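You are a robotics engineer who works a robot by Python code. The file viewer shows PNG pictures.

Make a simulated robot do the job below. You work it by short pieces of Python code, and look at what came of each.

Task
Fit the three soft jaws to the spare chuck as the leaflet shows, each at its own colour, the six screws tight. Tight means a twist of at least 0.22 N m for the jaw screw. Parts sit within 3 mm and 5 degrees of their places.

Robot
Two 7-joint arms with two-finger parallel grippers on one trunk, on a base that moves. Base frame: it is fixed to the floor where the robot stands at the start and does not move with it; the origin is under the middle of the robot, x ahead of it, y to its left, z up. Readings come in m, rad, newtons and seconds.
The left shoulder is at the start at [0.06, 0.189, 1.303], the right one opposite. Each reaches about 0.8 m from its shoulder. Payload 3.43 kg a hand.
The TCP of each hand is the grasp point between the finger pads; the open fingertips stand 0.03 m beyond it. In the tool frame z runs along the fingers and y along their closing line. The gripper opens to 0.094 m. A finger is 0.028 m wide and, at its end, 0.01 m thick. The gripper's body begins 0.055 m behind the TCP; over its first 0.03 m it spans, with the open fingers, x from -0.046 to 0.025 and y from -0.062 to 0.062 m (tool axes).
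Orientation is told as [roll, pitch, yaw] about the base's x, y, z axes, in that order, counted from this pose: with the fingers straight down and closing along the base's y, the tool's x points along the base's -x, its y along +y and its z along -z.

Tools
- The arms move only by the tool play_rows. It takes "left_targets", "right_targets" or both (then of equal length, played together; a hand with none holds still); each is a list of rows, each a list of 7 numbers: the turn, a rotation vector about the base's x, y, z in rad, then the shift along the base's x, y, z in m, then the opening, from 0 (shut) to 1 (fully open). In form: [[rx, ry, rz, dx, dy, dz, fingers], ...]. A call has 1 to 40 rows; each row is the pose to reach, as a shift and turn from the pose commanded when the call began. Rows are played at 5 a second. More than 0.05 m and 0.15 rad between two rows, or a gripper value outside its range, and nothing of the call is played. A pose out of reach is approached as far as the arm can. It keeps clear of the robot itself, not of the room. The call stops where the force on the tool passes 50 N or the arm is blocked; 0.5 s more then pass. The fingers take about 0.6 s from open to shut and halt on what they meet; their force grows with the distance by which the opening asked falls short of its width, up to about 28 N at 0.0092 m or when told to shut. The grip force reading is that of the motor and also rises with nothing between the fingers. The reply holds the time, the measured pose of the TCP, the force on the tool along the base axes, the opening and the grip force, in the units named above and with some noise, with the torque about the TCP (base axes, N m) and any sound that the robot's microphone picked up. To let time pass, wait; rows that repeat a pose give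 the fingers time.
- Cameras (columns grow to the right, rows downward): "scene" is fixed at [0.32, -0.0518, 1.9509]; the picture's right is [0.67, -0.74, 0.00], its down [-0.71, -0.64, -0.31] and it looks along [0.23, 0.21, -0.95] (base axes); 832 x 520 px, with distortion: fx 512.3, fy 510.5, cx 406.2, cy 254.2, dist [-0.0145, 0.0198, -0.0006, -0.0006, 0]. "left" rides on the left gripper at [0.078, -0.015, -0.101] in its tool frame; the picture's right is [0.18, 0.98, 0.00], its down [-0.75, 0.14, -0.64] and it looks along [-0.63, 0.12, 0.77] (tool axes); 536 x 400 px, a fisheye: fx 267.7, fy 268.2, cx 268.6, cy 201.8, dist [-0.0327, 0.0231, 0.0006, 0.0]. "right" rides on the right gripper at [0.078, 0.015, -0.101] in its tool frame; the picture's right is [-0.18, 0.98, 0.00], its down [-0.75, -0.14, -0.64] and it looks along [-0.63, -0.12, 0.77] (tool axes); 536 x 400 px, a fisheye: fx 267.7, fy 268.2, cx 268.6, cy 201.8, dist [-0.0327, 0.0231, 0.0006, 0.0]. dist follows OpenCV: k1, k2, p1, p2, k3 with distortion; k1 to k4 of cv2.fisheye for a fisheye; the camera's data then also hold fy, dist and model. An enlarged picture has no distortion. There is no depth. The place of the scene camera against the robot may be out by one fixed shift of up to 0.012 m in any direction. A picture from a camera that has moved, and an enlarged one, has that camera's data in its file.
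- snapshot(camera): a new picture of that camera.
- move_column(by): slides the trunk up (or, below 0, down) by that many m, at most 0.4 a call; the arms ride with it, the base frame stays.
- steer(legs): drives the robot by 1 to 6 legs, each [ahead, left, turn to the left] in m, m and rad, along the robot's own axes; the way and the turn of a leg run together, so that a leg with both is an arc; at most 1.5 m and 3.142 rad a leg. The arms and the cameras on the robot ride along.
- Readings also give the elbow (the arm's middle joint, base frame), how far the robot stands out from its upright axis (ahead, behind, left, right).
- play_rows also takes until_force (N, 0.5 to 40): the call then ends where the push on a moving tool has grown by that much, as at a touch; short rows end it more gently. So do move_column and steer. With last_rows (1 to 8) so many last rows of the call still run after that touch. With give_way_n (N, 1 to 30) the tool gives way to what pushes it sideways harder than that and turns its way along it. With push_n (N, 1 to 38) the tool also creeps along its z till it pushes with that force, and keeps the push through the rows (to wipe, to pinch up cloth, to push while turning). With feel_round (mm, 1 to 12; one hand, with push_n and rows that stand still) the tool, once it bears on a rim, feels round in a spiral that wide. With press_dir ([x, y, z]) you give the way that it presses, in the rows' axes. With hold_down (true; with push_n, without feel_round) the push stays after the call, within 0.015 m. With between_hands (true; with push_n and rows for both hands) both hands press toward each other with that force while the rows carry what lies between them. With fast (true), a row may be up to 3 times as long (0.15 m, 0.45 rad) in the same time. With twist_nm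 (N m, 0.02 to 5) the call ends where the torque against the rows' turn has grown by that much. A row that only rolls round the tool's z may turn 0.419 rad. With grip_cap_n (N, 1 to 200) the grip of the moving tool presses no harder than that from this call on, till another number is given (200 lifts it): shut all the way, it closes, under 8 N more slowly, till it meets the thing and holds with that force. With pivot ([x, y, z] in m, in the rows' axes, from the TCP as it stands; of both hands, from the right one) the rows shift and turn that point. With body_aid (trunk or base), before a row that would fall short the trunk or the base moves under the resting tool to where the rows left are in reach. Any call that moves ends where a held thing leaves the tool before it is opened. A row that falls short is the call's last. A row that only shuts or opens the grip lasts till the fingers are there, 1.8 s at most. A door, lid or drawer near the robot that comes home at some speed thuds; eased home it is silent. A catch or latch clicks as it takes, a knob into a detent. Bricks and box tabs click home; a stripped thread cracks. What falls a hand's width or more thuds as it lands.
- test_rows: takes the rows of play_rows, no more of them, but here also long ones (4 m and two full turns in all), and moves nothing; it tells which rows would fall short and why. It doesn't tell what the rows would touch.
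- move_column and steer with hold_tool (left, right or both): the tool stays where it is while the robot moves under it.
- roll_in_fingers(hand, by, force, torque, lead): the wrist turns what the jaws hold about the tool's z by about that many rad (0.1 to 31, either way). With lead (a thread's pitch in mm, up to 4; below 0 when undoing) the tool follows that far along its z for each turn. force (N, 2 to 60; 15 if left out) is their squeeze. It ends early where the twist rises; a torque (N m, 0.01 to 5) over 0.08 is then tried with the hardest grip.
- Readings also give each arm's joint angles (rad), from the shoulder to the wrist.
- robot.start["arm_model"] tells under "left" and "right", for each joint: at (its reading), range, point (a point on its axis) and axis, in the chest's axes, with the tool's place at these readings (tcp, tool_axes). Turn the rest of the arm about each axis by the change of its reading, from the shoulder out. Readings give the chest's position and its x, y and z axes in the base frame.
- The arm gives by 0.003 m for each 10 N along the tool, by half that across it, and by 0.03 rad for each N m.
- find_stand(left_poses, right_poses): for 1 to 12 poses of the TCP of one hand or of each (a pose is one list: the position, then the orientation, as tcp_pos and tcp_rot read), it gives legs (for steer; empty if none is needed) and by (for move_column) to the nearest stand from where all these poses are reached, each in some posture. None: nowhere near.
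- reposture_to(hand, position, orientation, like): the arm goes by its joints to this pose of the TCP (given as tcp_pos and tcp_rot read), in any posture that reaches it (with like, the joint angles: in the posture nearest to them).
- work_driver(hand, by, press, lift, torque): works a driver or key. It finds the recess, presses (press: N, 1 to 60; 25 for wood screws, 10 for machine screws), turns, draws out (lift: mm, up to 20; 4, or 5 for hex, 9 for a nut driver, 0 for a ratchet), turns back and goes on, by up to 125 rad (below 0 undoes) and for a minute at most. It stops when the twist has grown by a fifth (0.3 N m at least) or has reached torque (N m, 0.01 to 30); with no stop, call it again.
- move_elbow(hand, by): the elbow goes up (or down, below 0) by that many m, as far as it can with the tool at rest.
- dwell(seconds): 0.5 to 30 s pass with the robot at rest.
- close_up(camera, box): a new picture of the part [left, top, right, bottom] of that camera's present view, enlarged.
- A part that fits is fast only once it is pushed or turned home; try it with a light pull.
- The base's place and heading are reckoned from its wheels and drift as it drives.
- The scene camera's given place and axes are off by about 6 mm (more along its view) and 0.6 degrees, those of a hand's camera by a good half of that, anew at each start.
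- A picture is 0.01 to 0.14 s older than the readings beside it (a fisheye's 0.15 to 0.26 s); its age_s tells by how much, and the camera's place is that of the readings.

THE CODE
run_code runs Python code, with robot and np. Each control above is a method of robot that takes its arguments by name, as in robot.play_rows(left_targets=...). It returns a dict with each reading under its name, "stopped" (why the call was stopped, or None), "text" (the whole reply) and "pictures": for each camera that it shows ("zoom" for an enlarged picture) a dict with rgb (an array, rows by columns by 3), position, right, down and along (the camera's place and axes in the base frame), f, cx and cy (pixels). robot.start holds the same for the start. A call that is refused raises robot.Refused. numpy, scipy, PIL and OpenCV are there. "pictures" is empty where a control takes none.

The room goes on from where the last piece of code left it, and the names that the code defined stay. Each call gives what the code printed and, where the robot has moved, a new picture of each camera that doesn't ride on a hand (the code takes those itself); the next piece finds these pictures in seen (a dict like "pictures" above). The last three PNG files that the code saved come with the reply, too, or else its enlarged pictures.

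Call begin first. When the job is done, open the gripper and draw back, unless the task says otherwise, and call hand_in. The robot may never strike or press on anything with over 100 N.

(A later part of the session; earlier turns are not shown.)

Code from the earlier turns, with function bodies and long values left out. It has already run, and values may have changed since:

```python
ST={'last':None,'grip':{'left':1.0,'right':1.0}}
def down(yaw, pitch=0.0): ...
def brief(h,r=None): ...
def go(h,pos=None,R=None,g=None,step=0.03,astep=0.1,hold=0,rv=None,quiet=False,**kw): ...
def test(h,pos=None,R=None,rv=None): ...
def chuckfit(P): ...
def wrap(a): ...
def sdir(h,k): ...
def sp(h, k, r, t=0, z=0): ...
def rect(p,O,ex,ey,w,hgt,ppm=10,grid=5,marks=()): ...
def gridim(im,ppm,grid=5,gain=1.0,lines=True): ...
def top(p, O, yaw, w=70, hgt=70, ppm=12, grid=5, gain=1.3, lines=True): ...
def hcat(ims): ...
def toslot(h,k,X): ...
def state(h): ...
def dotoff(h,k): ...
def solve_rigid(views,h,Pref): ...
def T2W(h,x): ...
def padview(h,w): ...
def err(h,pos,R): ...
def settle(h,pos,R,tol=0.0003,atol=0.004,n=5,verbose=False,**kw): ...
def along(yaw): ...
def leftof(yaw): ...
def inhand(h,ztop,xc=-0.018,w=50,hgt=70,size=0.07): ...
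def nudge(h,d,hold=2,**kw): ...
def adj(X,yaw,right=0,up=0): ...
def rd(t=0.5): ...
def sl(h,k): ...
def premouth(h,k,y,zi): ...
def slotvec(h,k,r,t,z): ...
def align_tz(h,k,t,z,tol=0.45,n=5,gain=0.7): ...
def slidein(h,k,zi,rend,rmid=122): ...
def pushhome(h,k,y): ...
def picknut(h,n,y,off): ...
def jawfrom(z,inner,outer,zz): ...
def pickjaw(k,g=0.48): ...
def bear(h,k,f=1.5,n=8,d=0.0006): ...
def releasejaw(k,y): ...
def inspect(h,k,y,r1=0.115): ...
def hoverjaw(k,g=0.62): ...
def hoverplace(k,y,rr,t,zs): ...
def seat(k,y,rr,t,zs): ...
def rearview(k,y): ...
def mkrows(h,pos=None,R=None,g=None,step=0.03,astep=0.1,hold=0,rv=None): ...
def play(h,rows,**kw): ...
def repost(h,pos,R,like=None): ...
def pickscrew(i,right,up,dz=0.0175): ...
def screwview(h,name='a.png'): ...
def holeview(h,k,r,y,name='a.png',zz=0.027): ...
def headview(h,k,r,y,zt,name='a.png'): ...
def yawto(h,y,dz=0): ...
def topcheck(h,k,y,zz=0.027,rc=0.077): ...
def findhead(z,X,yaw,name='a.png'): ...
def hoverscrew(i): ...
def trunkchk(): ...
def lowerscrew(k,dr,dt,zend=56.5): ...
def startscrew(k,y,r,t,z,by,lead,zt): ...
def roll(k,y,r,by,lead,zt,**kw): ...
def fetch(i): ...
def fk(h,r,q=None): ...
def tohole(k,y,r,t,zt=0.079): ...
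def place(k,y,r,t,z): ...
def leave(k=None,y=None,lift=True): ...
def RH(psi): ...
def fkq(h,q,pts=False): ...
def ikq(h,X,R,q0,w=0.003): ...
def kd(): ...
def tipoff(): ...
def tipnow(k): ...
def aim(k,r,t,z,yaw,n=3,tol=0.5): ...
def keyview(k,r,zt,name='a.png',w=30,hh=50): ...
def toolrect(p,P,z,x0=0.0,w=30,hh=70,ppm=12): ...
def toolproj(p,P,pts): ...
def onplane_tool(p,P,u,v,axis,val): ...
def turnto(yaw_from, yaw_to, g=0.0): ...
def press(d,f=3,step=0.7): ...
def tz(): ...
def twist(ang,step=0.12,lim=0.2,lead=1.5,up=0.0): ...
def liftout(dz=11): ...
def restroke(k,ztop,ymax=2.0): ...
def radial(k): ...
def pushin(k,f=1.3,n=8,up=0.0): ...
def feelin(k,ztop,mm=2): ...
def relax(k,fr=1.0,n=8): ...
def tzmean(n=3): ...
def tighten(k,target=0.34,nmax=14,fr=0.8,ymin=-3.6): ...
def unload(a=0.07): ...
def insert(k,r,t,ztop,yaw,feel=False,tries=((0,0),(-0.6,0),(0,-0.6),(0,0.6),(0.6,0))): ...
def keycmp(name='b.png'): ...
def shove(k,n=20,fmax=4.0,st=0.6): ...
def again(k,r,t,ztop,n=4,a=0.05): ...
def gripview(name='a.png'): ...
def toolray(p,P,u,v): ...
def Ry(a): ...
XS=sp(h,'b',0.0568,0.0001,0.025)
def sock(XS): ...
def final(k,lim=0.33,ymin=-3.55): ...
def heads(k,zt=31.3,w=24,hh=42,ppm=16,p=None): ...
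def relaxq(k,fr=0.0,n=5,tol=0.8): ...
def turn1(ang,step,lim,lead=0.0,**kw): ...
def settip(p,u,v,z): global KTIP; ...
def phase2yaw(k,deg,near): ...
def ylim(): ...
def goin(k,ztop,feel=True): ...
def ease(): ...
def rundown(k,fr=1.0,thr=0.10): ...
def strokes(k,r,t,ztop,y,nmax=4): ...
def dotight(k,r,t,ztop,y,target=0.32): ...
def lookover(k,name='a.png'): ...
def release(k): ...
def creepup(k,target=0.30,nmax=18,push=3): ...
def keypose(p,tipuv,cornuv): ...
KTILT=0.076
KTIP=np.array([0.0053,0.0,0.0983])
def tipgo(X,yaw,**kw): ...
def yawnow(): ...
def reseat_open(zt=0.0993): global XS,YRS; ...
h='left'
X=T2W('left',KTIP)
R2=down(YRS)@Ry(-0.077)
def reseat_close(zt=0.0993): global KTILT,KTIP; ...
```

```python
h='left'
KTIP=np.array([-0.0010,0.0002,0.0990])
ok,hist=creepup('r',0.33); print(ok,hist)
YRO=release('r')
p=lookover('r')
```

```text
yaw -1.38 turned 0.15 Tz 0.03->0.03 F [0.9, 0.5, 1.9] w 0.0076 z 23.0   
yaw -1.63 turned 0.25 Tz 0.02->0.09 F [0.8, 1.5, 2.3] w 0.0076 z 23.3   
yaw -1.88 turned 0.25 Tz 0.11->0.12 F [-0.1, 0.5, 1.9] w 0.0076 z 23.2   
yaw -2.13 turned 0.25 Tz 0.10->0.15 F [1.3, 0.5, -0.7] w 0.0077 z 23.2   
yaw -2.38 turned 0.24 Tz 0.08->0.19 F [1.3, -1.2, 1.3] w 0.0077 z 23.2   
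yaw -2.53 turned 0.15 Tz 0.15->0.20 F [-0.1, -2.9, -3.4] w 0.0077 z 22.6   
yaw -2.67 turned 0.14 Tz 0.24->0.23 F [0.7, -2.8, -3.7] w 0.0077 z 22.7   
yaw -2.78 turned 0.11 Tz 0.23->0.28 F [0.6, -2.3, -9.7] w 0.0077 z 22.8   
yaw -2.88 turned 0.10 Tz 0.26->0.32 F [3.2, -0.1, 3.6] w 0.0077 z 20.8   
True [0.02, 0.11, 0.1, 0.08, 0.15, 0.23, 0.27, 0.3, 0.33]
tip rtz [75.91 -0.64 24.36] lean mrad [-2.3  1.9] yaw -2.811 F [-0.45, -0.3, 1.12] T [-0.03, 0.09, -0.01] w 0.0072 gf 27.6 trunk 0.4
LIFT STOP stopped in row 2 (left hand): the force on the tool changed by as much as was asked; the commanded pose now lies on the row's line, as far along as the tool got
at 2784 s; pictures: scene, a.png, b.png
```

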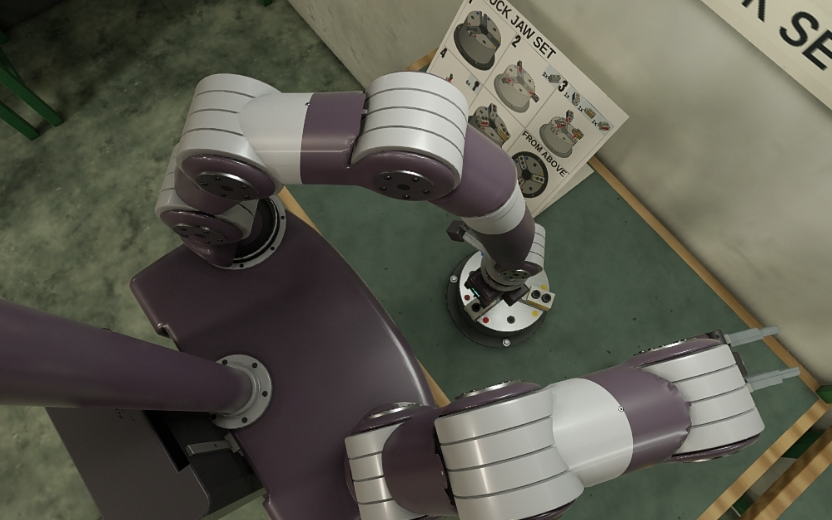

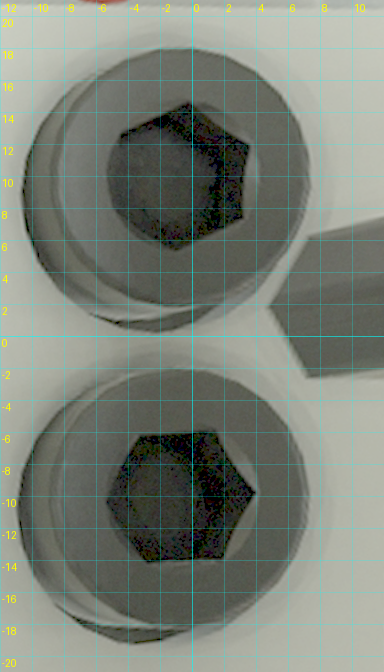

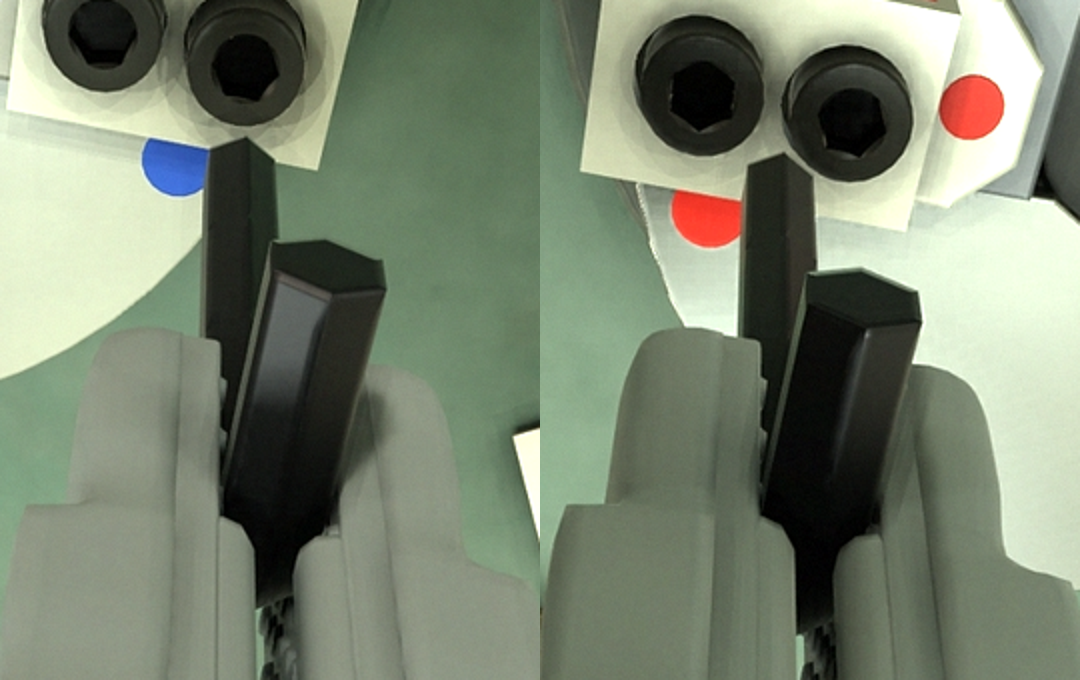

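```python
h='left'
settip(p,783,153,98.6); KTIP[0]-=0.0005
y=phase2yaw('r',25,-1.3); print(y)
turnto(yawnow(),y)
aim('r',56.8,0.0,34.0,y)
p=keyview('r',57,31.3,'a.png',26,30)
```

```text
KTIP [-1.1384 -0.2746 98.6   ]
-1.3251673260956962
tip rtz [56.95  0.58 33.33] lean mrad [-0.4 -1.7] yaw -1.324 F [0.16, 0.31, -0.09] T [0.0, 0.0, -0.01] w 0.0072 gf 27.7 trunk -0.6
at 2797 s; pictures: scene, a.png
```

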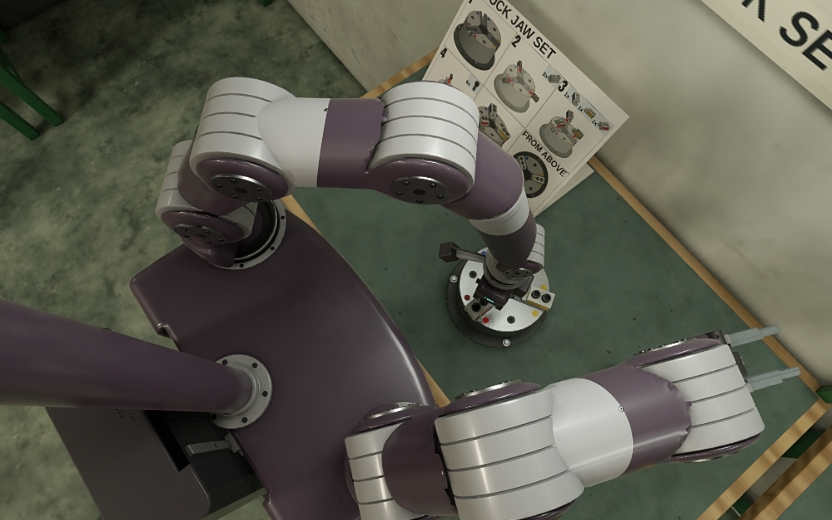

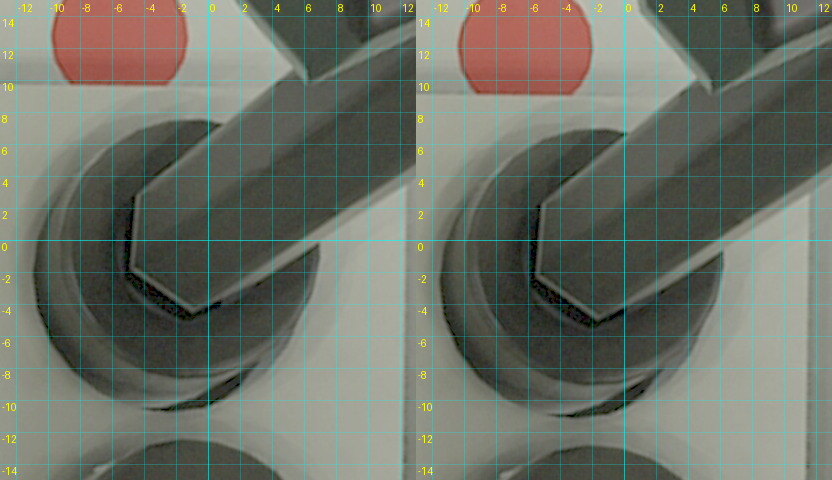

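```python
h='left'
s=goin('r',31.3,feel=False)
if s is not None:
    relaxq('r')
    ok,hist=creepup('r',0.33); print(ok,hist)
    YRI=release('r')
    p=lookover('r')
else:
    play(h,[[0,0,0,0,0,0.003,0.0]]*3); p=keyview('r',57,31.3,'a.png',26,30)
```

```text
tip rtz [57.04 -0.27 25.97] lean mrad [6.1 4. ] yaw -1.322 F [0.73, 0.28, 0.02] T [-0.02, -0.06, 0.03] w 0.0072 gf 27.9 trunk -0.6
  IN
yaw -1.46 turned 0.14 Tz 0.03->0.24 F [1.9, 1.2, 2.2] w 0.0073 z 21.2   
yaw -1.62 turned 0.15 Tz 0.20->0.30 F [1.7, 0.1, 2.8] w 0.0077 z 21.4   
yaw -1.72 turned 0.10 Tz 0.29->0.38 F [-0.2, -0.9, 4.0] w 0.0079 z 22.0   
yaw -1.81 turned 0.09 Tz 0.32->0.31 F [1.8, -1.5, -0.9] w 0.0082 z 21.6   
True [0.22, 0.28, 0.32, 0.35]
tip rtz [56.56  0.34 25.45] lean mrad [1.5 7. ] yaw -1.746 F [-0.3, -0.16, 0.4] T [0.04, 0.0, -0.02] w 0.0073 gf 27.7 trunk -1.8
at 2838 s; pictures: scene, a.png, b.png
```

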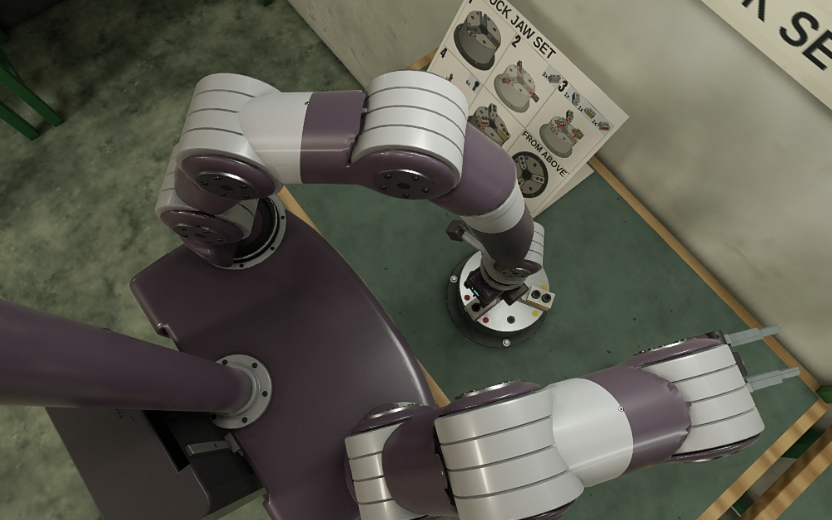

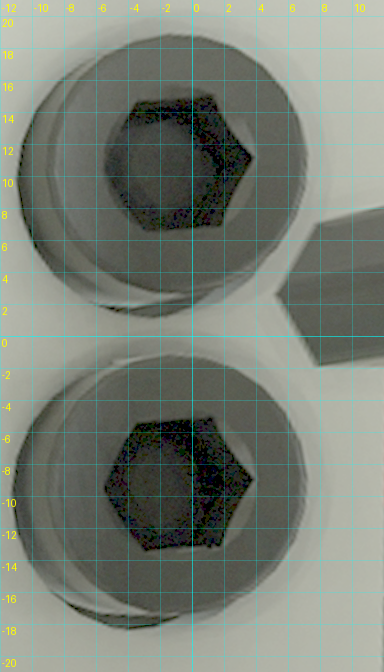

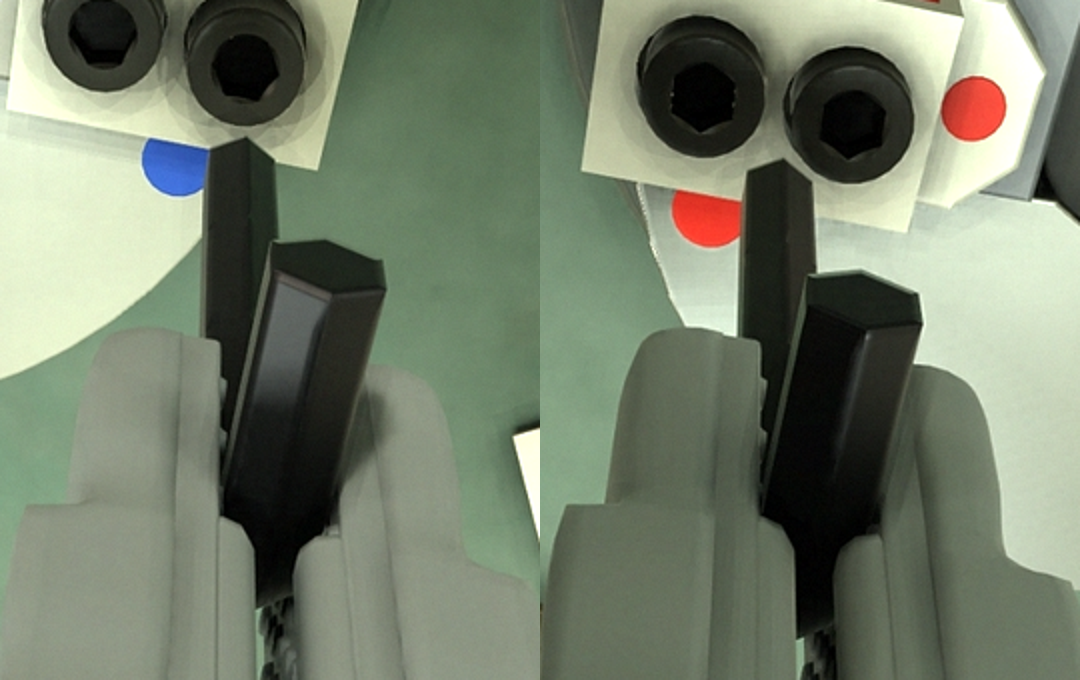

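```python
h='left'
settip(p,783,158,98.5); KTIP[0]-=0.0005
PH_REC={'b':(40,0),'r':(5,4)}
tipgo(sp(h,'r',0.067,0,0.075),yawnow(),step=0.01)
yyd=wrap(sdir(h,'y')+np.pi); print(yyd)
turnto(yawnow(),yyd-np.pi/2)
print(test(h,sp(h,'y',0.077,0,0.075)+np.array([0,0,0.0985]),down(yyd-np.pi/2)))
tipgo(sp(h,'y',0.067,0,0.075),yyd-np.pi/2,step=0.02)
tipgo(sp(h,'y',0.067,0,0.055),yyd-np.pi/2,step=0.005,hold=3); rd(0.5); tipnow('y'); print(ylim(),ST['last']['left_joint angles'])
im,p=heads('y',31.5); im2=top(p,sp(h,'y',0.067,0,0.034),yyd,24,42,16,2,2.8); hcat([im,im2]).save('a.png')
```

```text
KTIP [-1.7017 -0.1688 98.5   ]
1.9036917900938128
every row is in reach
tip rtz [67.39 -0.38 56.55] lean mrad [ 2.4 -5.5] yaw 0.334 F [-0.02, 0.11, -0.11] T [0.02, 0.0, -0.03] w 0.0073 gf 28.2 trunk -1.6
(np.float64(-3.8191115712699375), np.float64(1.9808884287300623)) [-0.724, 0.841, 0.405, 1.171, 0.003, 0.717, 1.253]
at 2855 s; pictures: scene, a.png
```

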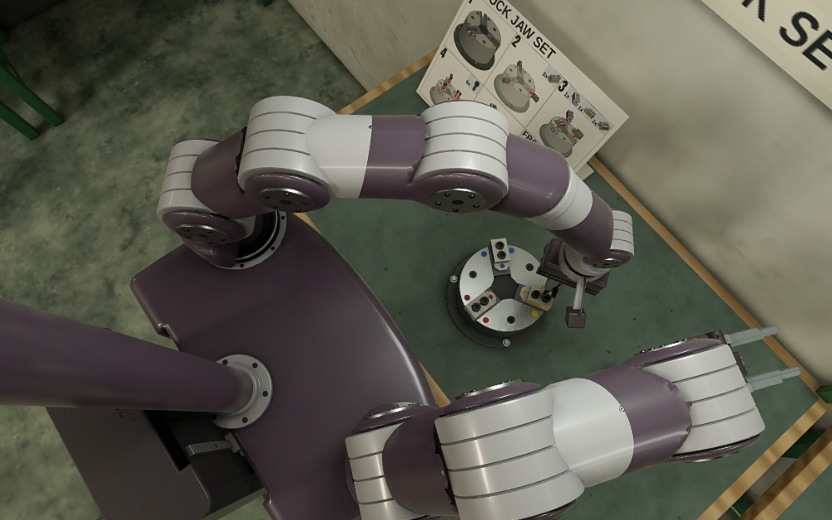

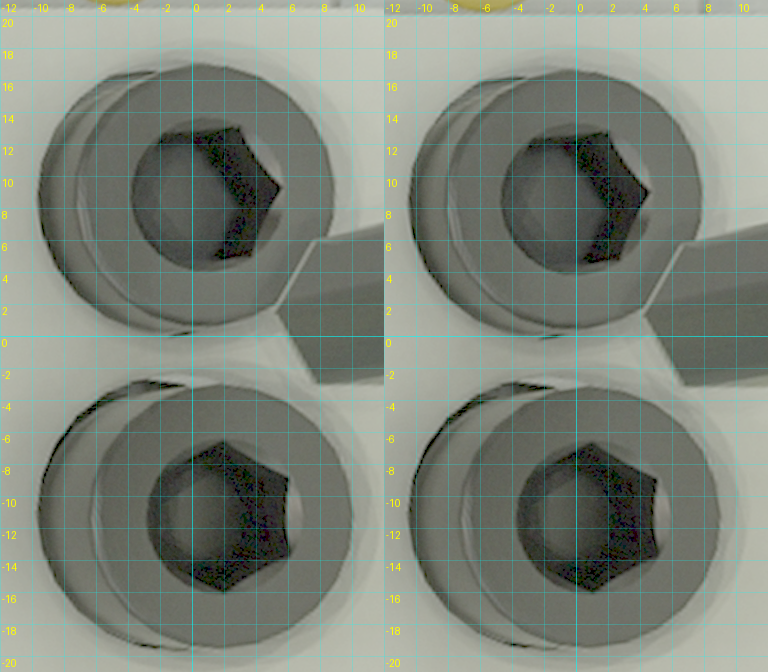

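```python
h='left'
y=phase2yaw('y',5,1.5); print(y)
turnto(yawnow(),y)
aim('y',58.1,-0.9,35.0,y)
p=keyview('y',57,32.0,'a.png',26,30)
```

```text
1.4673594770952305
tip rtz [58.41  0.34 34.89] lean mrad [-0.5  4.8] yaw 1.470 F [-0.42, 0.13, -0.3] T [0.01, 0.0, -0.02] w 0.0073 gf 28.0 trunk -1.6
at 2870 s; pictures: scene, a.png
```

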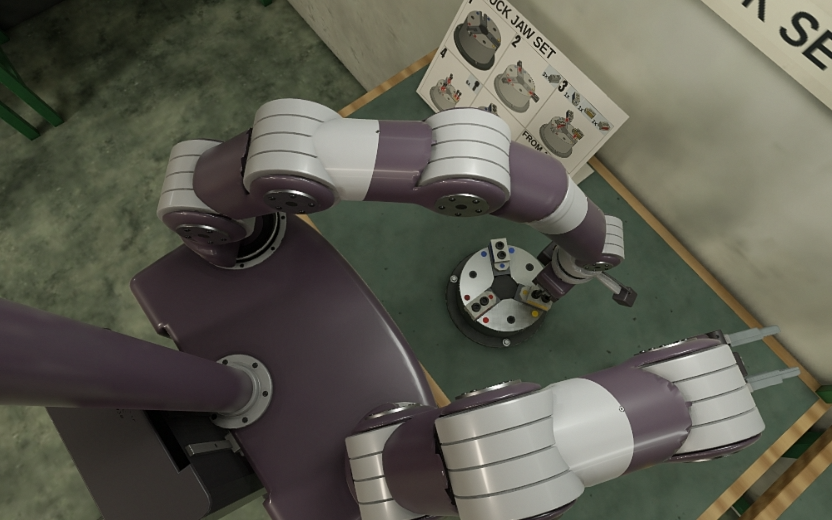

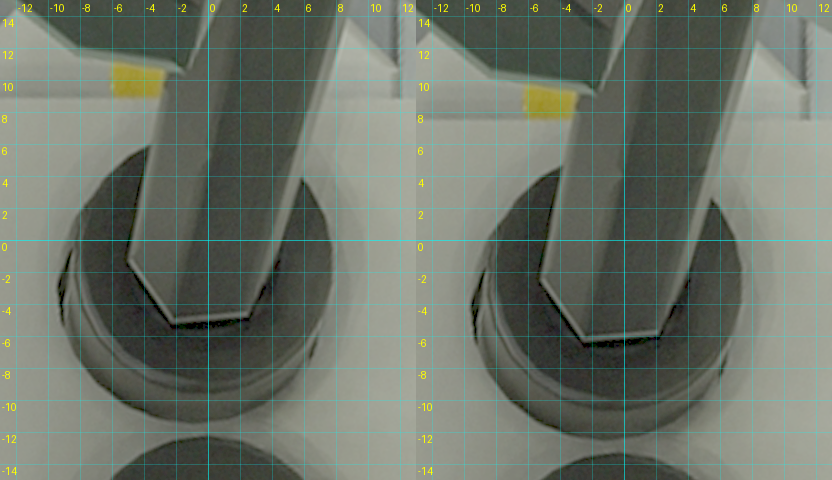

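```python
h='left'
play(h,[[0,0,0,*slotvec(h,'y',-0.6,-0.3,-0.3),0.0]]*3); tipnow('y')
s=goin('y',32.0,feel=True)
if s is not None:
    ease(); shove('y',n=6,fmax=1.3,st=0.5); relaxq('y',1.0); tipnow('y')
    ok=rundown('y',fr=1.2); print(ok); tipnow('y')
```

```text
tip rtz [57.73 -0.52 34.32] lean mrad [-0.6  4.7] yaw 1.470 F [0.17, 0.08, 0.0] T [0.01, 0.03, 0.0] w 0.0073 gf 28.3 trunk -1.6
tip rtz [58.68 -0.62 31.43] lean mrad [-3.6  2.5] yaw 1.463 F [-0.23, -0.21, 0.34] T [-0.02, -0.01, -0.01] w 0.0073 gf 27.9 trunk -1.6
tip rtz [58.68 -0.65 31.39] lean mrad [-0.2 -0.5] yaw 1.464 F [-0.14, 0.0, 4.73] T [0.04, -0.03, 0.04] w 0.0073 gf 28.6 trunk -1.5
  feel: stopped in row 3 (left hand): it sank and bears again, or is held from two sides; the commanded pose is now the measured one [0.0012, 0.0009, -0.006] 2888.2
tip rtz [56.18 -0.74 23.62] lean mrad [-16.8   5.9] yaw 1.466 F [0.03, 0.36, 0.22] T [0.07, -0.02, 0.01] w 0.0073 gf 27.8 trunk -0.6
  IN by feel
[56.35 -0.63 24.45] Fr 0.68 Ft 0.01 Fz -0.44 [-0.04, -0.04, 0.0] 0.0073 [-14.9   2.6]
[56.53 -0.22 24.26] Fr 1.26 Ft 0.31 Fz -0.12 [-0.11, 0.01, 0.02] 0.0073 [-16.1   0.3]
[56.22 -0.57 24.23] Fr 1.67 Ft -0.53 Fz -0.28 [-0.15, -0.14, 0.02] 0.0073 [-11.8  -1.1]
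tip rtz [56.22 -0.57 24.23] lean mrad [-11.8  -1.1] yaw 1.466 F [1.05, -1.4, -0.28] T [-0.15, -0.14, 0.02] w 0.0073 gf 27.9 trunk -0.5
yaw 0.76 turned 0.70 Tz 0.02->0.01 F [-0.3, -2.2, 2.2] w 0.0073 z 21.7   
yaw 0.07 turned 0.69 Tz 0.02->0.00 F [1.0, -1.1, 0.1] w 0.0073 z 21.3   
yaw -0.63 turned 0.70 Tz -0.01->0.08 F [2.2, -2.1, 0.5] w 0.0073 z 21.9   
yaw -1.33 turned 0.70 Tz 0.05->0.17 F [0.1, -3.6, 2.1] w 0.0074 z 22.1   
   bites 0.158
True
tip rtz [57.03 -2.   24.3 ] lean mrad [19.1 -1.3] yaw -1.329 F [0.29, -2.93, 1.86] T [-0.19, 0.05, 0.15] w 0.0074 gf 28.5 trunk -1.4
at 2913 s; pictures: scene
```

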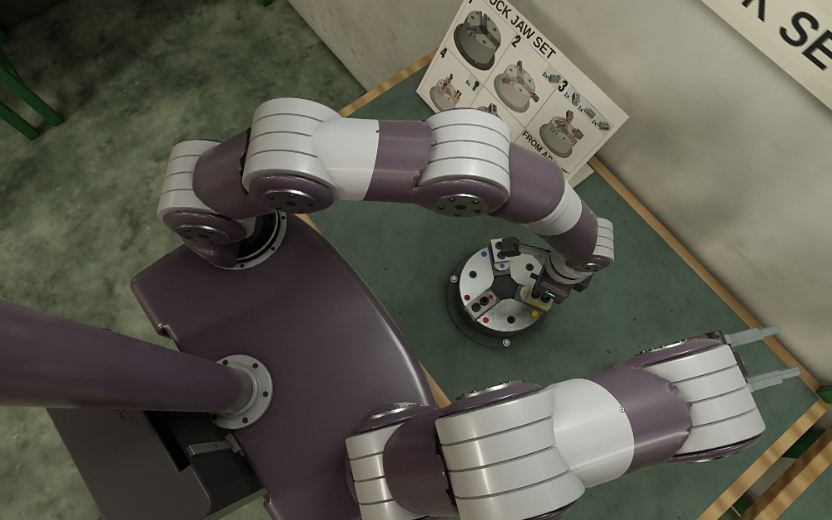

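```python
h='left'
YYI=release('y')
p=lookover('y')
```

```text
tip rtz [57.26 -1.57 24.15] lean mrad [14.7  5.8] yaw -1.295 F [-0.74, -0.08, 3.5] T [0.0, 0.06, -0.03] w 0.0073 gf 27.6 trunk -1.1
at 2936 s; pictures: scene, a.png, b.png
```

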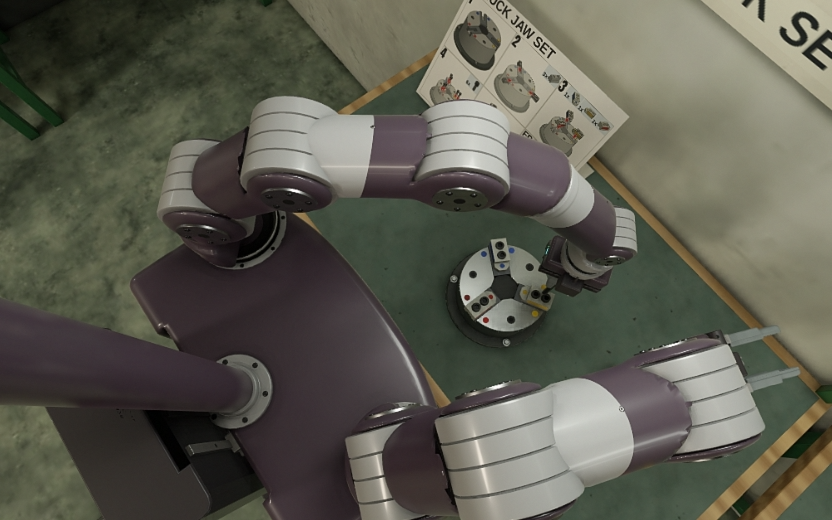

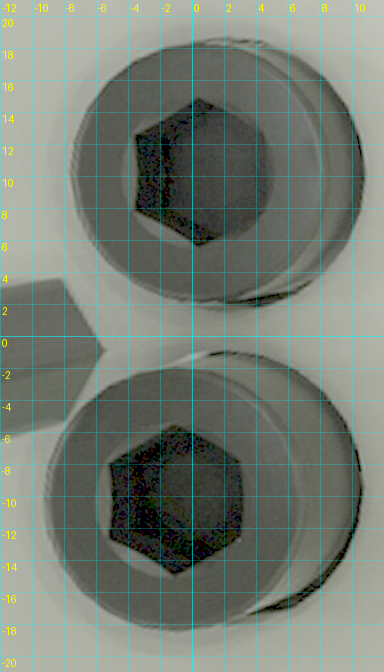

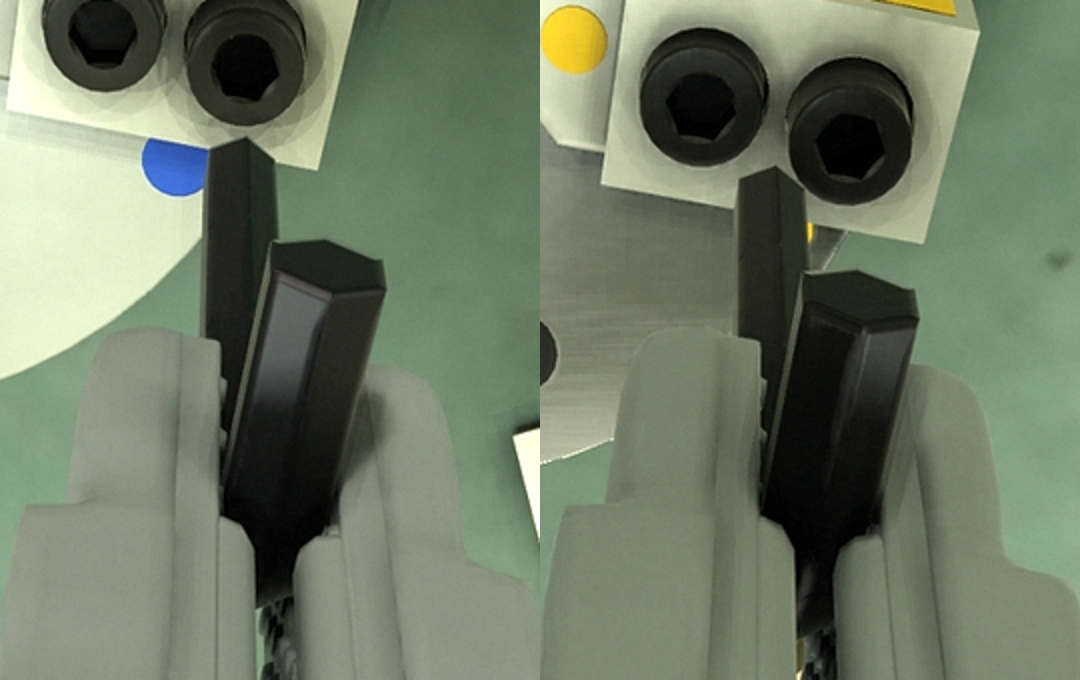

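```python
h='left'
settip(p,776,166,98.5); KTIP[0]-=0.0005
res=strokes('y',76.6,-0.1,35.0,phase2yaw('y',30,1.9),nmax=2); print(res)
```

```text
KTIP [-2.821  -0.8132 98.5   ]
tip rtz [74.99  0.38 36.24] lean mrad [-3.1  2.8] yaw 1.901 F [-0.06, -0.43, 0.17] T [0.03, -0.01, 0.0] w 0.0073 gf 28.1 trunk -0.3
tip rtz [75.95  0.12 27.77] lean mrad [-3.2  5. ] yaw 1.905 F [-0.56, 1.19, -0.14] T [0.09, 0.0, 0.01] w 0.0073 gf 28.3 trunk -0.3
  IN
yaw 1.20 turned 0.70 Tz 0.00->-0.02 F [-0.5, -1.5, -0.6] w 0.0073 z 25.2   
yaw 0.50 turned 0.70 Tz -0.01->0.02 F [1.6, 0.4, 1.2] w 0.0073 z 26.2   
yaw -0.20 turned 0.71 Tz 0.00->0.03 F [0.2, -1.9, -0.3] w 0.0073 z 24.1   
yaw -0.90 turned 0.70 Tz -0.01->-0.02 F [-1.7, -1.8, 2.3] w 0.0073 z 25.1   
yaw -1.59 turned 0.70 Tz 0.02->0.01 F [-0.6, 1.5, 2.5] w 0.0073 z 23.8   
yaw -2.29 turned 0.70 Tz -0.01->0.04 F [-1.4, -0.2, 0.1] w 0.0073 z 24.3   
yaw -2.99 turned 0.70 Tz 0.05->0.01 F [1.3, 1.6, 3.5] w 0.0073 z 23.4   
yaw -3.70 turned 0.70 Tz 0.00->-0.03 F [0.3, 1.7, 0.9] w 0.0073 z 23.0   
yaw -3.82 turned 0.13 Tz -0.04->0.00 F [-0.4, 0.8, 3.0] w 0.0073 z 24.1   
tip rtz [76.9   0.1  26.76] lean mrad [1.3 4.7] yaw 2.462 F [0.27, 0.39, 2.93] T [0.09, -0.06, -0.01] w 0.0073 gf 27.7 trunk -0.1
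tip rtz [76.66 -0.26 35.54] lean mrad [-3.4 -2.4] yaw 1.434 F [-0.21, -0.2, -0.18] T [-0.02, 0.0, -0.01] w 0.0073 gf 27.5 trunk -0.2
tip rtz [76.34  0.35 32.15] lean mrad [-4.  -1.6] yaw 1.433 F [0.08, 0.07, 0.09] T [0.05, -0.02, 0.03] w 0.0073 gf 28.2 trunk -0.2
tip rtz [76.21  0.97 32.02] lean mrad [-6.  -4.4] yaw 1.436 F [0.2, -0.11, 2.85] T [0.0, 0.0, 0.01] w 0.0073 gf 27.9 trunk -0.1
  feel: stopped in row 3 (left hand): it sank and bears again, or is held from two sides; the commanded pose is now the measured one [0.0026, -0.0012, -0.006] 3039.7
tip rtz [76.46 -0.51 26.15] lean mrad [-19.   14.5] yaw 1.438 F [-0.51, 0.61, 0.19] T [0.07, 0.01, 0.02] w 0.0073 gf 27.3 trunk -0.2
  IN by feel
yaw 0.74 turned 0.70 Tz 0.02->0.01 F [-0.1, -1.6, -0.5] w 0.0073 z 24.1   
yaw 0.04 turned 0.70 Tz -0.02->0.03 F [0.5, 0.4, 0.3] w 0.0073 z 22.5   
yaw -0.66 turned 0.70 Tz 0.00->0.00 F [1.4, -1.0, 0.5] w 0.0073 z 23.0   
yaw -1.36 turned 0.70 Tz 0.02->0.00 F [-1.3, -0.2, 3.5] w 0.0073 z 22.1   
yaw -2.06 turned 0.70 Tz 0.03->0.01 F [-1.7, -0.4, 2.9] w 0.0073 z 22.3   
yaw -2.76 turned 0.70 Tz -0.01->0.01 F [0.4, -0.1, -0.1] w 0.0073 z 22.6   
yaw -3.46 turned 0.70 Tz 0.01->-0.04 F [-0.8, 0.5, 2.1] w 0.0073 z 21.7   
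yaw -3.80 turned 0.34 Tz 0.03->0.00 F [0.7, 1.0, 2.9] w 0.0073 z 22.0   
tip rtz [75.69  0.93 24.65] lean mrad [-17.6 -14. ] yaw 2.485 F [-0.45, -0.73, 2.5] T [-0.08, -0.02, 0.0] w 0.0073 gf 28.1 trunk -0.8
(False, np.float64(1.4578137021746254), np.float64(32.383579503532694))
at 3087 s; pictures: scene
```

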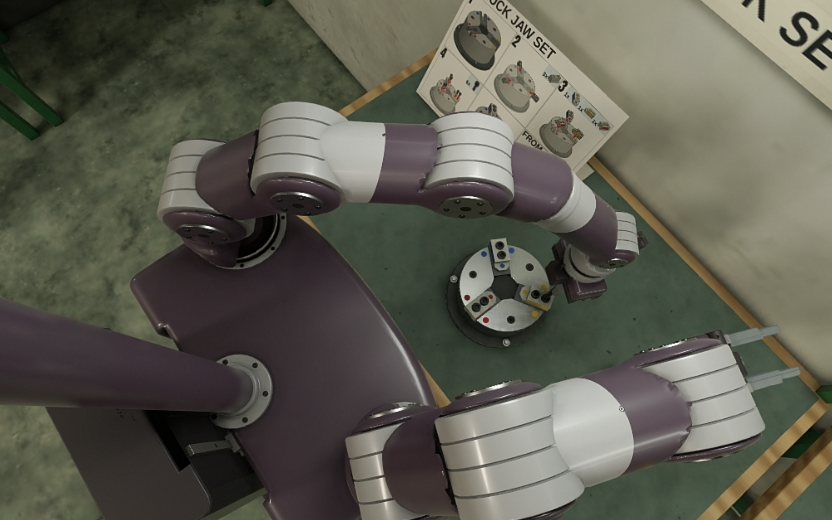

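```python
h='left'
res=strokes('y',76.1,-0.3,31.8,res[1],nmax=2); print(res)
if res[0]:
    YYO=release('y'); p=lookover('y')
else:
    play(h,[[0,0,0,0,0,0.003,0.0],[0,0,0,0,0,0.006,0.0]]); p=lookover('y')
```

```text
tip rtz [76.09 -0.7  35.09] lean mrad [-3.3 -4.8] yaw 1.455 F [0.13, 0.26, -0.45] T [0.03, 0.02, 0.03] w 0.0073 gf 28.0 trunk -0.9
tip rtz [76.6  -0.84 31.67] lean mrad [-3.2 -4.8] yaw 1.455 F [-0.34, 0.07, -0.02] T [0.0, -0.01, 0.02] w 0.0073 gf 27.9 trunk -1.9
tip rtz [76.5  -1.17 25.91] lean mrad [-4.3 -1. ] yaw 1.452 F [0.06, 0.64, 4.57] T [0.06, -0.01, 0.05] w 0.0073 gf 28.3 trunk -1.8
  IN
yaw 0.76 turned 0.69 Tz -0.01->0.05 F [0.7, -1.3, 0.2] w 0.0073 z 22.4   
yaw 0.06 turned 0.70 Tz 0.01->0.00 F [0.8, -0.2, 0.3] w 0.0073 z 21.9   
yaw -0.64 turned 0.70 Tz 0.03->0.01 F [-0.2, -2.8, -2.5] w 0.0073 z 22.0   
yaw -1.35 turned 0.70 Tz 0.02->0.05 F [-1.3, 0.6, 0.4] w 0.0073 z 21.4   
yaw -2.04 turned 0.70 Tz 0.00->0.02 F [-2.0, 0.2, -0.7] w 0.0073 z 20.7   
yaw -2.75 turned 0.70 Tz 0.03->0.00 F [1.9, 1.2, 0.7] w 0.0073 z 21.5   
yaw -3.45 turned 0.70 Tz 0.00->0.10 F [-1.1, 0.0, 0.1] w 0.0073 z 21.6   
yaw -3.83 turned 0.39 Tz 0.08->0.16 F [0.9, -0.1, 0.2] w 0.0073 z 21.6   
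   bites 0.12
(True, np.float64(-3.831116842094622), 31.0)
tip rtz [76.44  0.8  25.35] lean mrad [ 0.4 -1.9] yaw 2.493 F [-0.33, 0.8, -0.28] T [0.07, 0.01, 0.01] w 0.0073 gf 27.5 trunk -1.9
at 3183 s; pictures: scene, a.png, b.png
```

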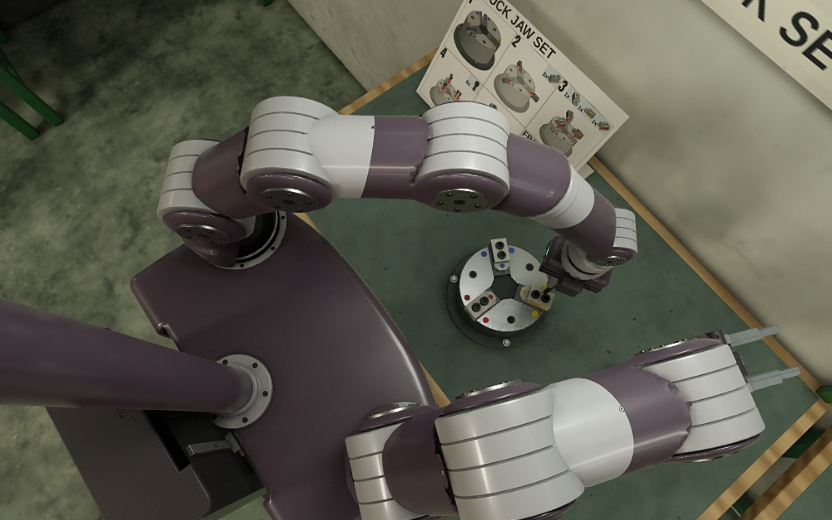

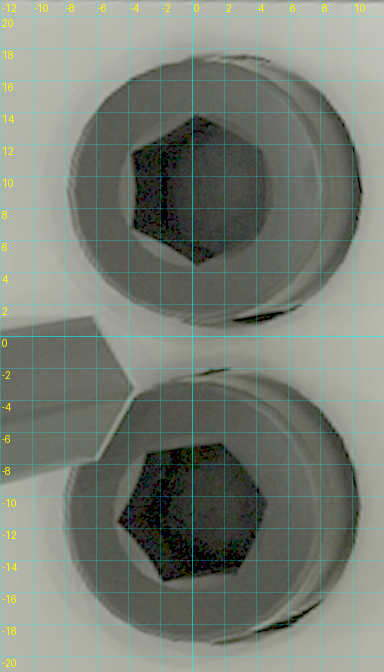

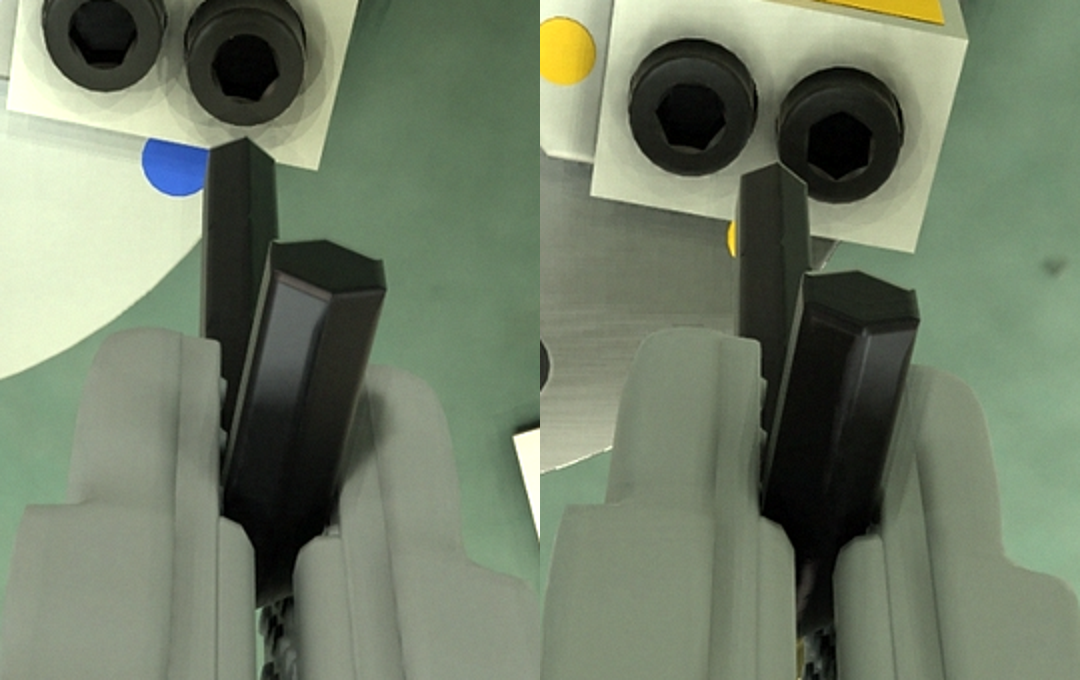

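```python
h='left'
settip(p,778,163,98.5); KTIP[0]-=0.0005
def dotight(k,r,t,ztop,y,target=0.32):
    turnto(yawnow(),y)
    aim(k,r,t,ztop+2.5,y)
    s=goin(k,ztop,feel=True)
    if s is None:
        play('left',[[0,0,0,0,0,0.002*i,0.0] for i in range(1,5)]); return None
    relaxq(k,0.0)
    ok,hist=creepup(k,target); print(ok,hist)
    return release(k)
YYI=dotight('y',56.8,-0.3,31.3,phase2yaw('y',30,-0.2),target=0.27)
p=lookover('y')
```

```text
KTIP [-2.4139 -0.6449 98.5   ]
tip rtz [57.19 -0.1  33.23] lean mrad [-0.5  3.5] yaw -0.183 F [-0.18, -0.02, -0.21] T [0.03, 0.0, 0.02] w 0.0073 gf 28.1 trunk -1.9
tip rtz [58.   -0.99 25.74] lean mrad [2.1 3.1] yaw -0.183 F [0.63, 0.25, 0.13] T [0.03, -0.05, 0.0] w 0.0073 gf 28.3 trunk -1.9
  IN
yaw -0.33 turned 0.15 Tz 0.00->0.13 F [1.0, -0.2, 1.4] w 0.0073 z 20.9   
yaw -0.58 turned 0.25 Tz 0.13->0.18 F [0.8, -0.9, 3.6] w 0.0073 z 21.8   
yaw -0.73 turned 0.14 Tz 0.15->0.20 F [2.3, -0.2, 3.1] w 0.0073 z 21.7   
yaw -0.88 turned 0.15 Tz 0.20->0.24 F [-1.0, -2.2, 2.6] w 0.0073 z 21.3   
yaw -1.03 turned 0.15 Tz 0.18->0.22 F [1.6, -1.0, 1.7] w 0.0073 z 21.3   
yaw -1.18 turned 0.15 Tz 0.22->0.29 F [1.3, -1.7, 2.2] w 0.0074 z 21.3   
yaw -1.28 turned 0.10 Tz 0.24->0.28 F [1.0, -0.3, 2.6] w 0.0074 z 21.3   
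yaw -1.38 turned 0.10 Tz 0.26->0.31 F [-0.3, -0.6, 4.3] w 0.0074 z 20.7   
yaw -1.47 turned 0.09 Tz 0.25->0.28 F [1.0, -1.8, 2.9] w 0.0074 z 21.0   
yaw -1.57 turned 0.10 Tz 0.23->0.30 F [-1.3, -0.7, 7.0] w 0.0074 z 21.2   
True [0.13, 0.15, 0.2, 0.2, 0.23, 0.24, 0.25, 0.25, 0.26, 0.29]
tip rtz [57.51  0.05 24.72] lean mrad [-0.2 -0.6] yaw -1.510 F [0.23, 0.15, 6.44] T [0.03, 0.0, 0.02] w 0.0076 gf 27.9 trunk -0.7
at 3252 s; pictures: scene, a.png, b.png
```

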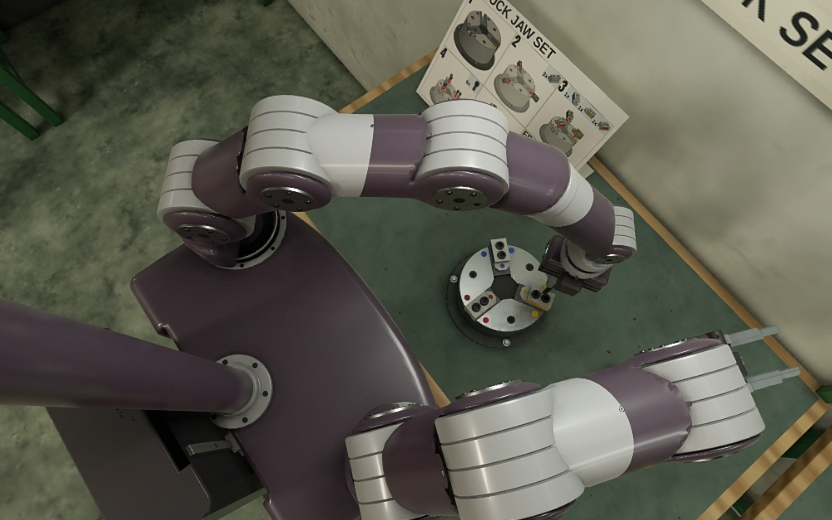

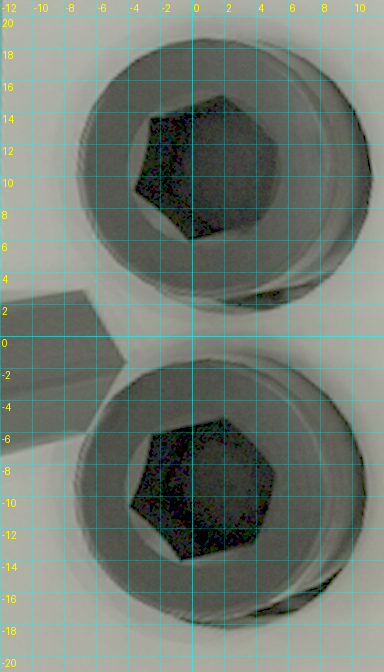

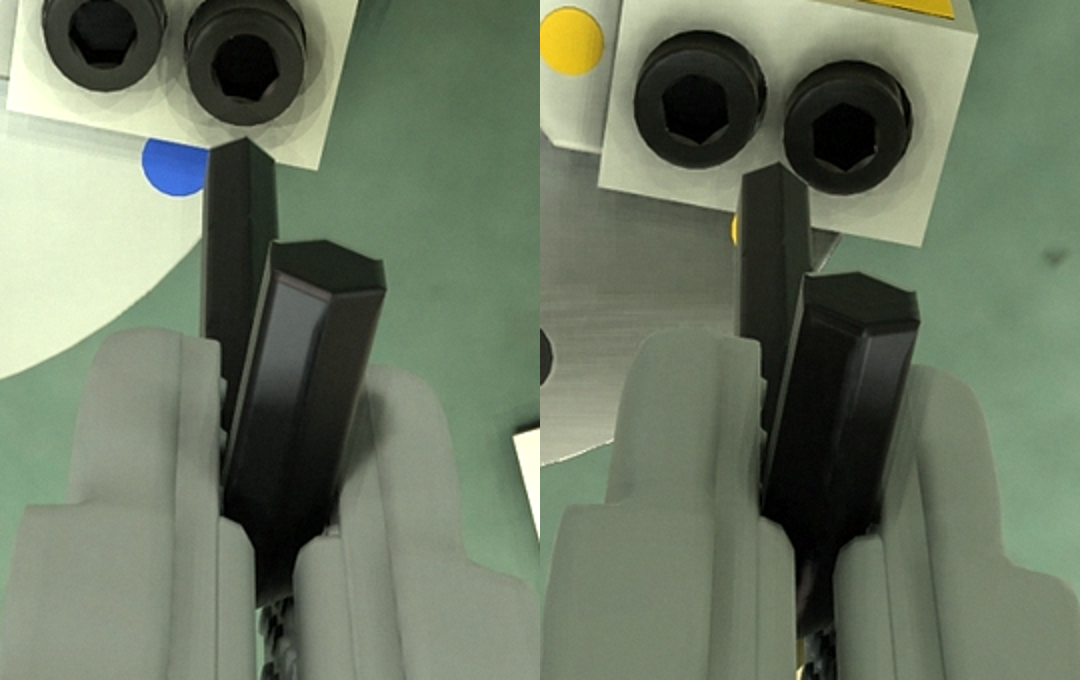

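```python
h='left'
YYO=dotight('y',76.8,-0.4,31.3,phase2yaw('y',14,-0.4),target=0.33)
p=lookover('y')
```

```text
tip rtz [76.87 -0.26 34.  ] lean mrad [3.1 0. ] yaw -0.476 F [0.3, -0.17, 0.34] T [0.03, 0.0, -0.01] w 0.0076 gf 27.8 trunk -2.2
tip rtz [75.48 -0.23 30.56] lean mrad [3.6 1.6] yaw -0.477 F [0.01, -0.01, 0.33] T [0.02, -0.02, -0.03] w 0.0076 gf 27.6 trunk -2.2
tip rtz [75.54 -0.18 30.72] lean mrad [2.6 3.1] yaw -0.477 F [-0.36, 0.26, 3.51] T [-0.08, -0.06, -0.03] w 0.0076 gf 28.1 trunk -2.1
  feel: None [0.0, -0.0001, -0.0009] 3293.9
tip rtz [75.93 -0.14 29.77] lean mrad [-0.  -3.9] yaw -0.454 F [-0.76, -0.71, 3.56] T [0.07, 0.11, -0.02] w 0.0076 gf 28.5 trunk -1.6
  not in
at 3305 s; pictures: scene, a.png, b.png
```

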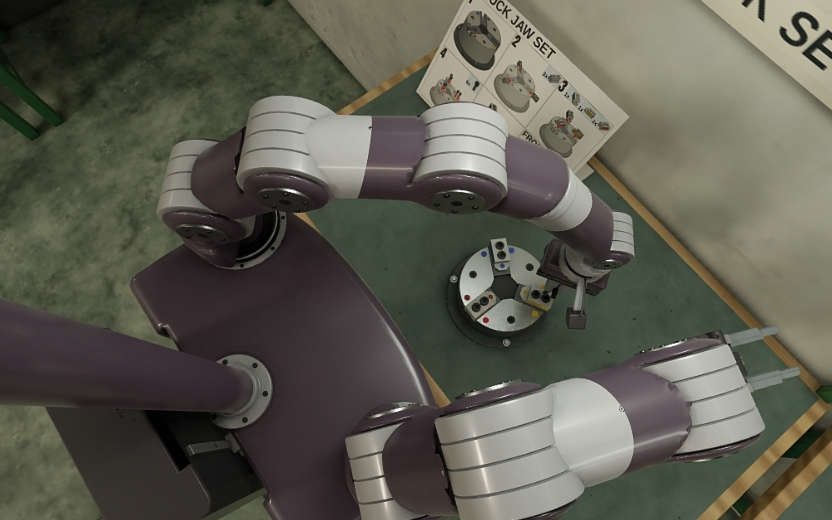

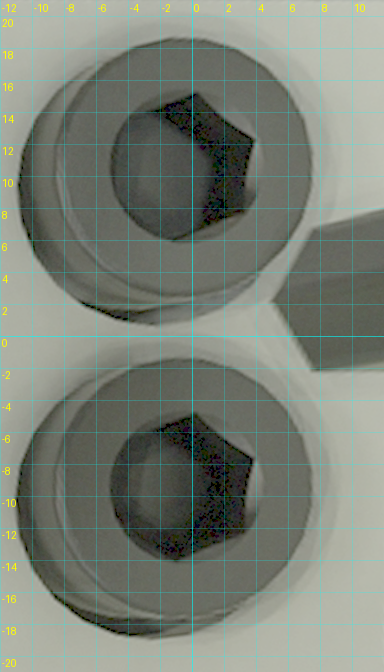

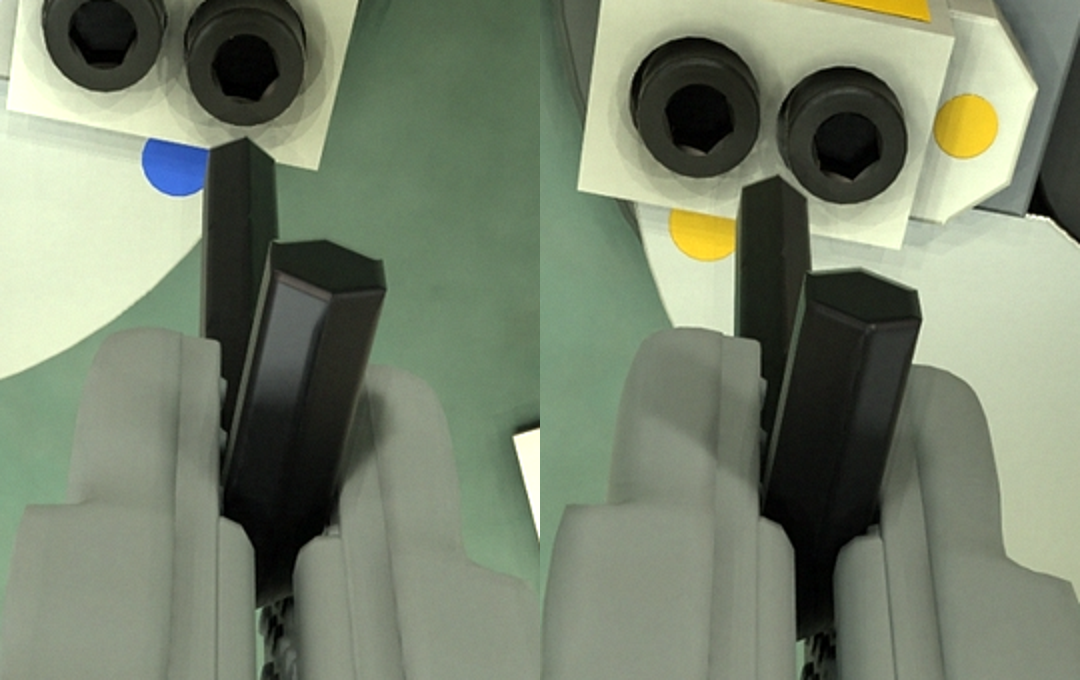

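```python
h='left'
settip(p,779,175,98.5); KTIP[0]-=0.0005
y=phase2yaw('y',25,0.3); print(y)
turnto(yawnow(),y)
aim('y',76.6,0.0,34.0,y)
p=keyview('y',77,31.0,'a.png',26,30)
```

```text
KTIP [-3.8535 -0.2527 98.5   ]
0.7692277762974986
tip rtz [77.04 -0.21 33.43] lean mrad [ 3.2 -1.2] yaw 0.766 F [-0.01, -0.06, -0.14] T [0.02, 0.0, 0.04] w 0.0076 gf 27.8 trunk -1.2
at 3318 s; pictures: scene, a.png
```

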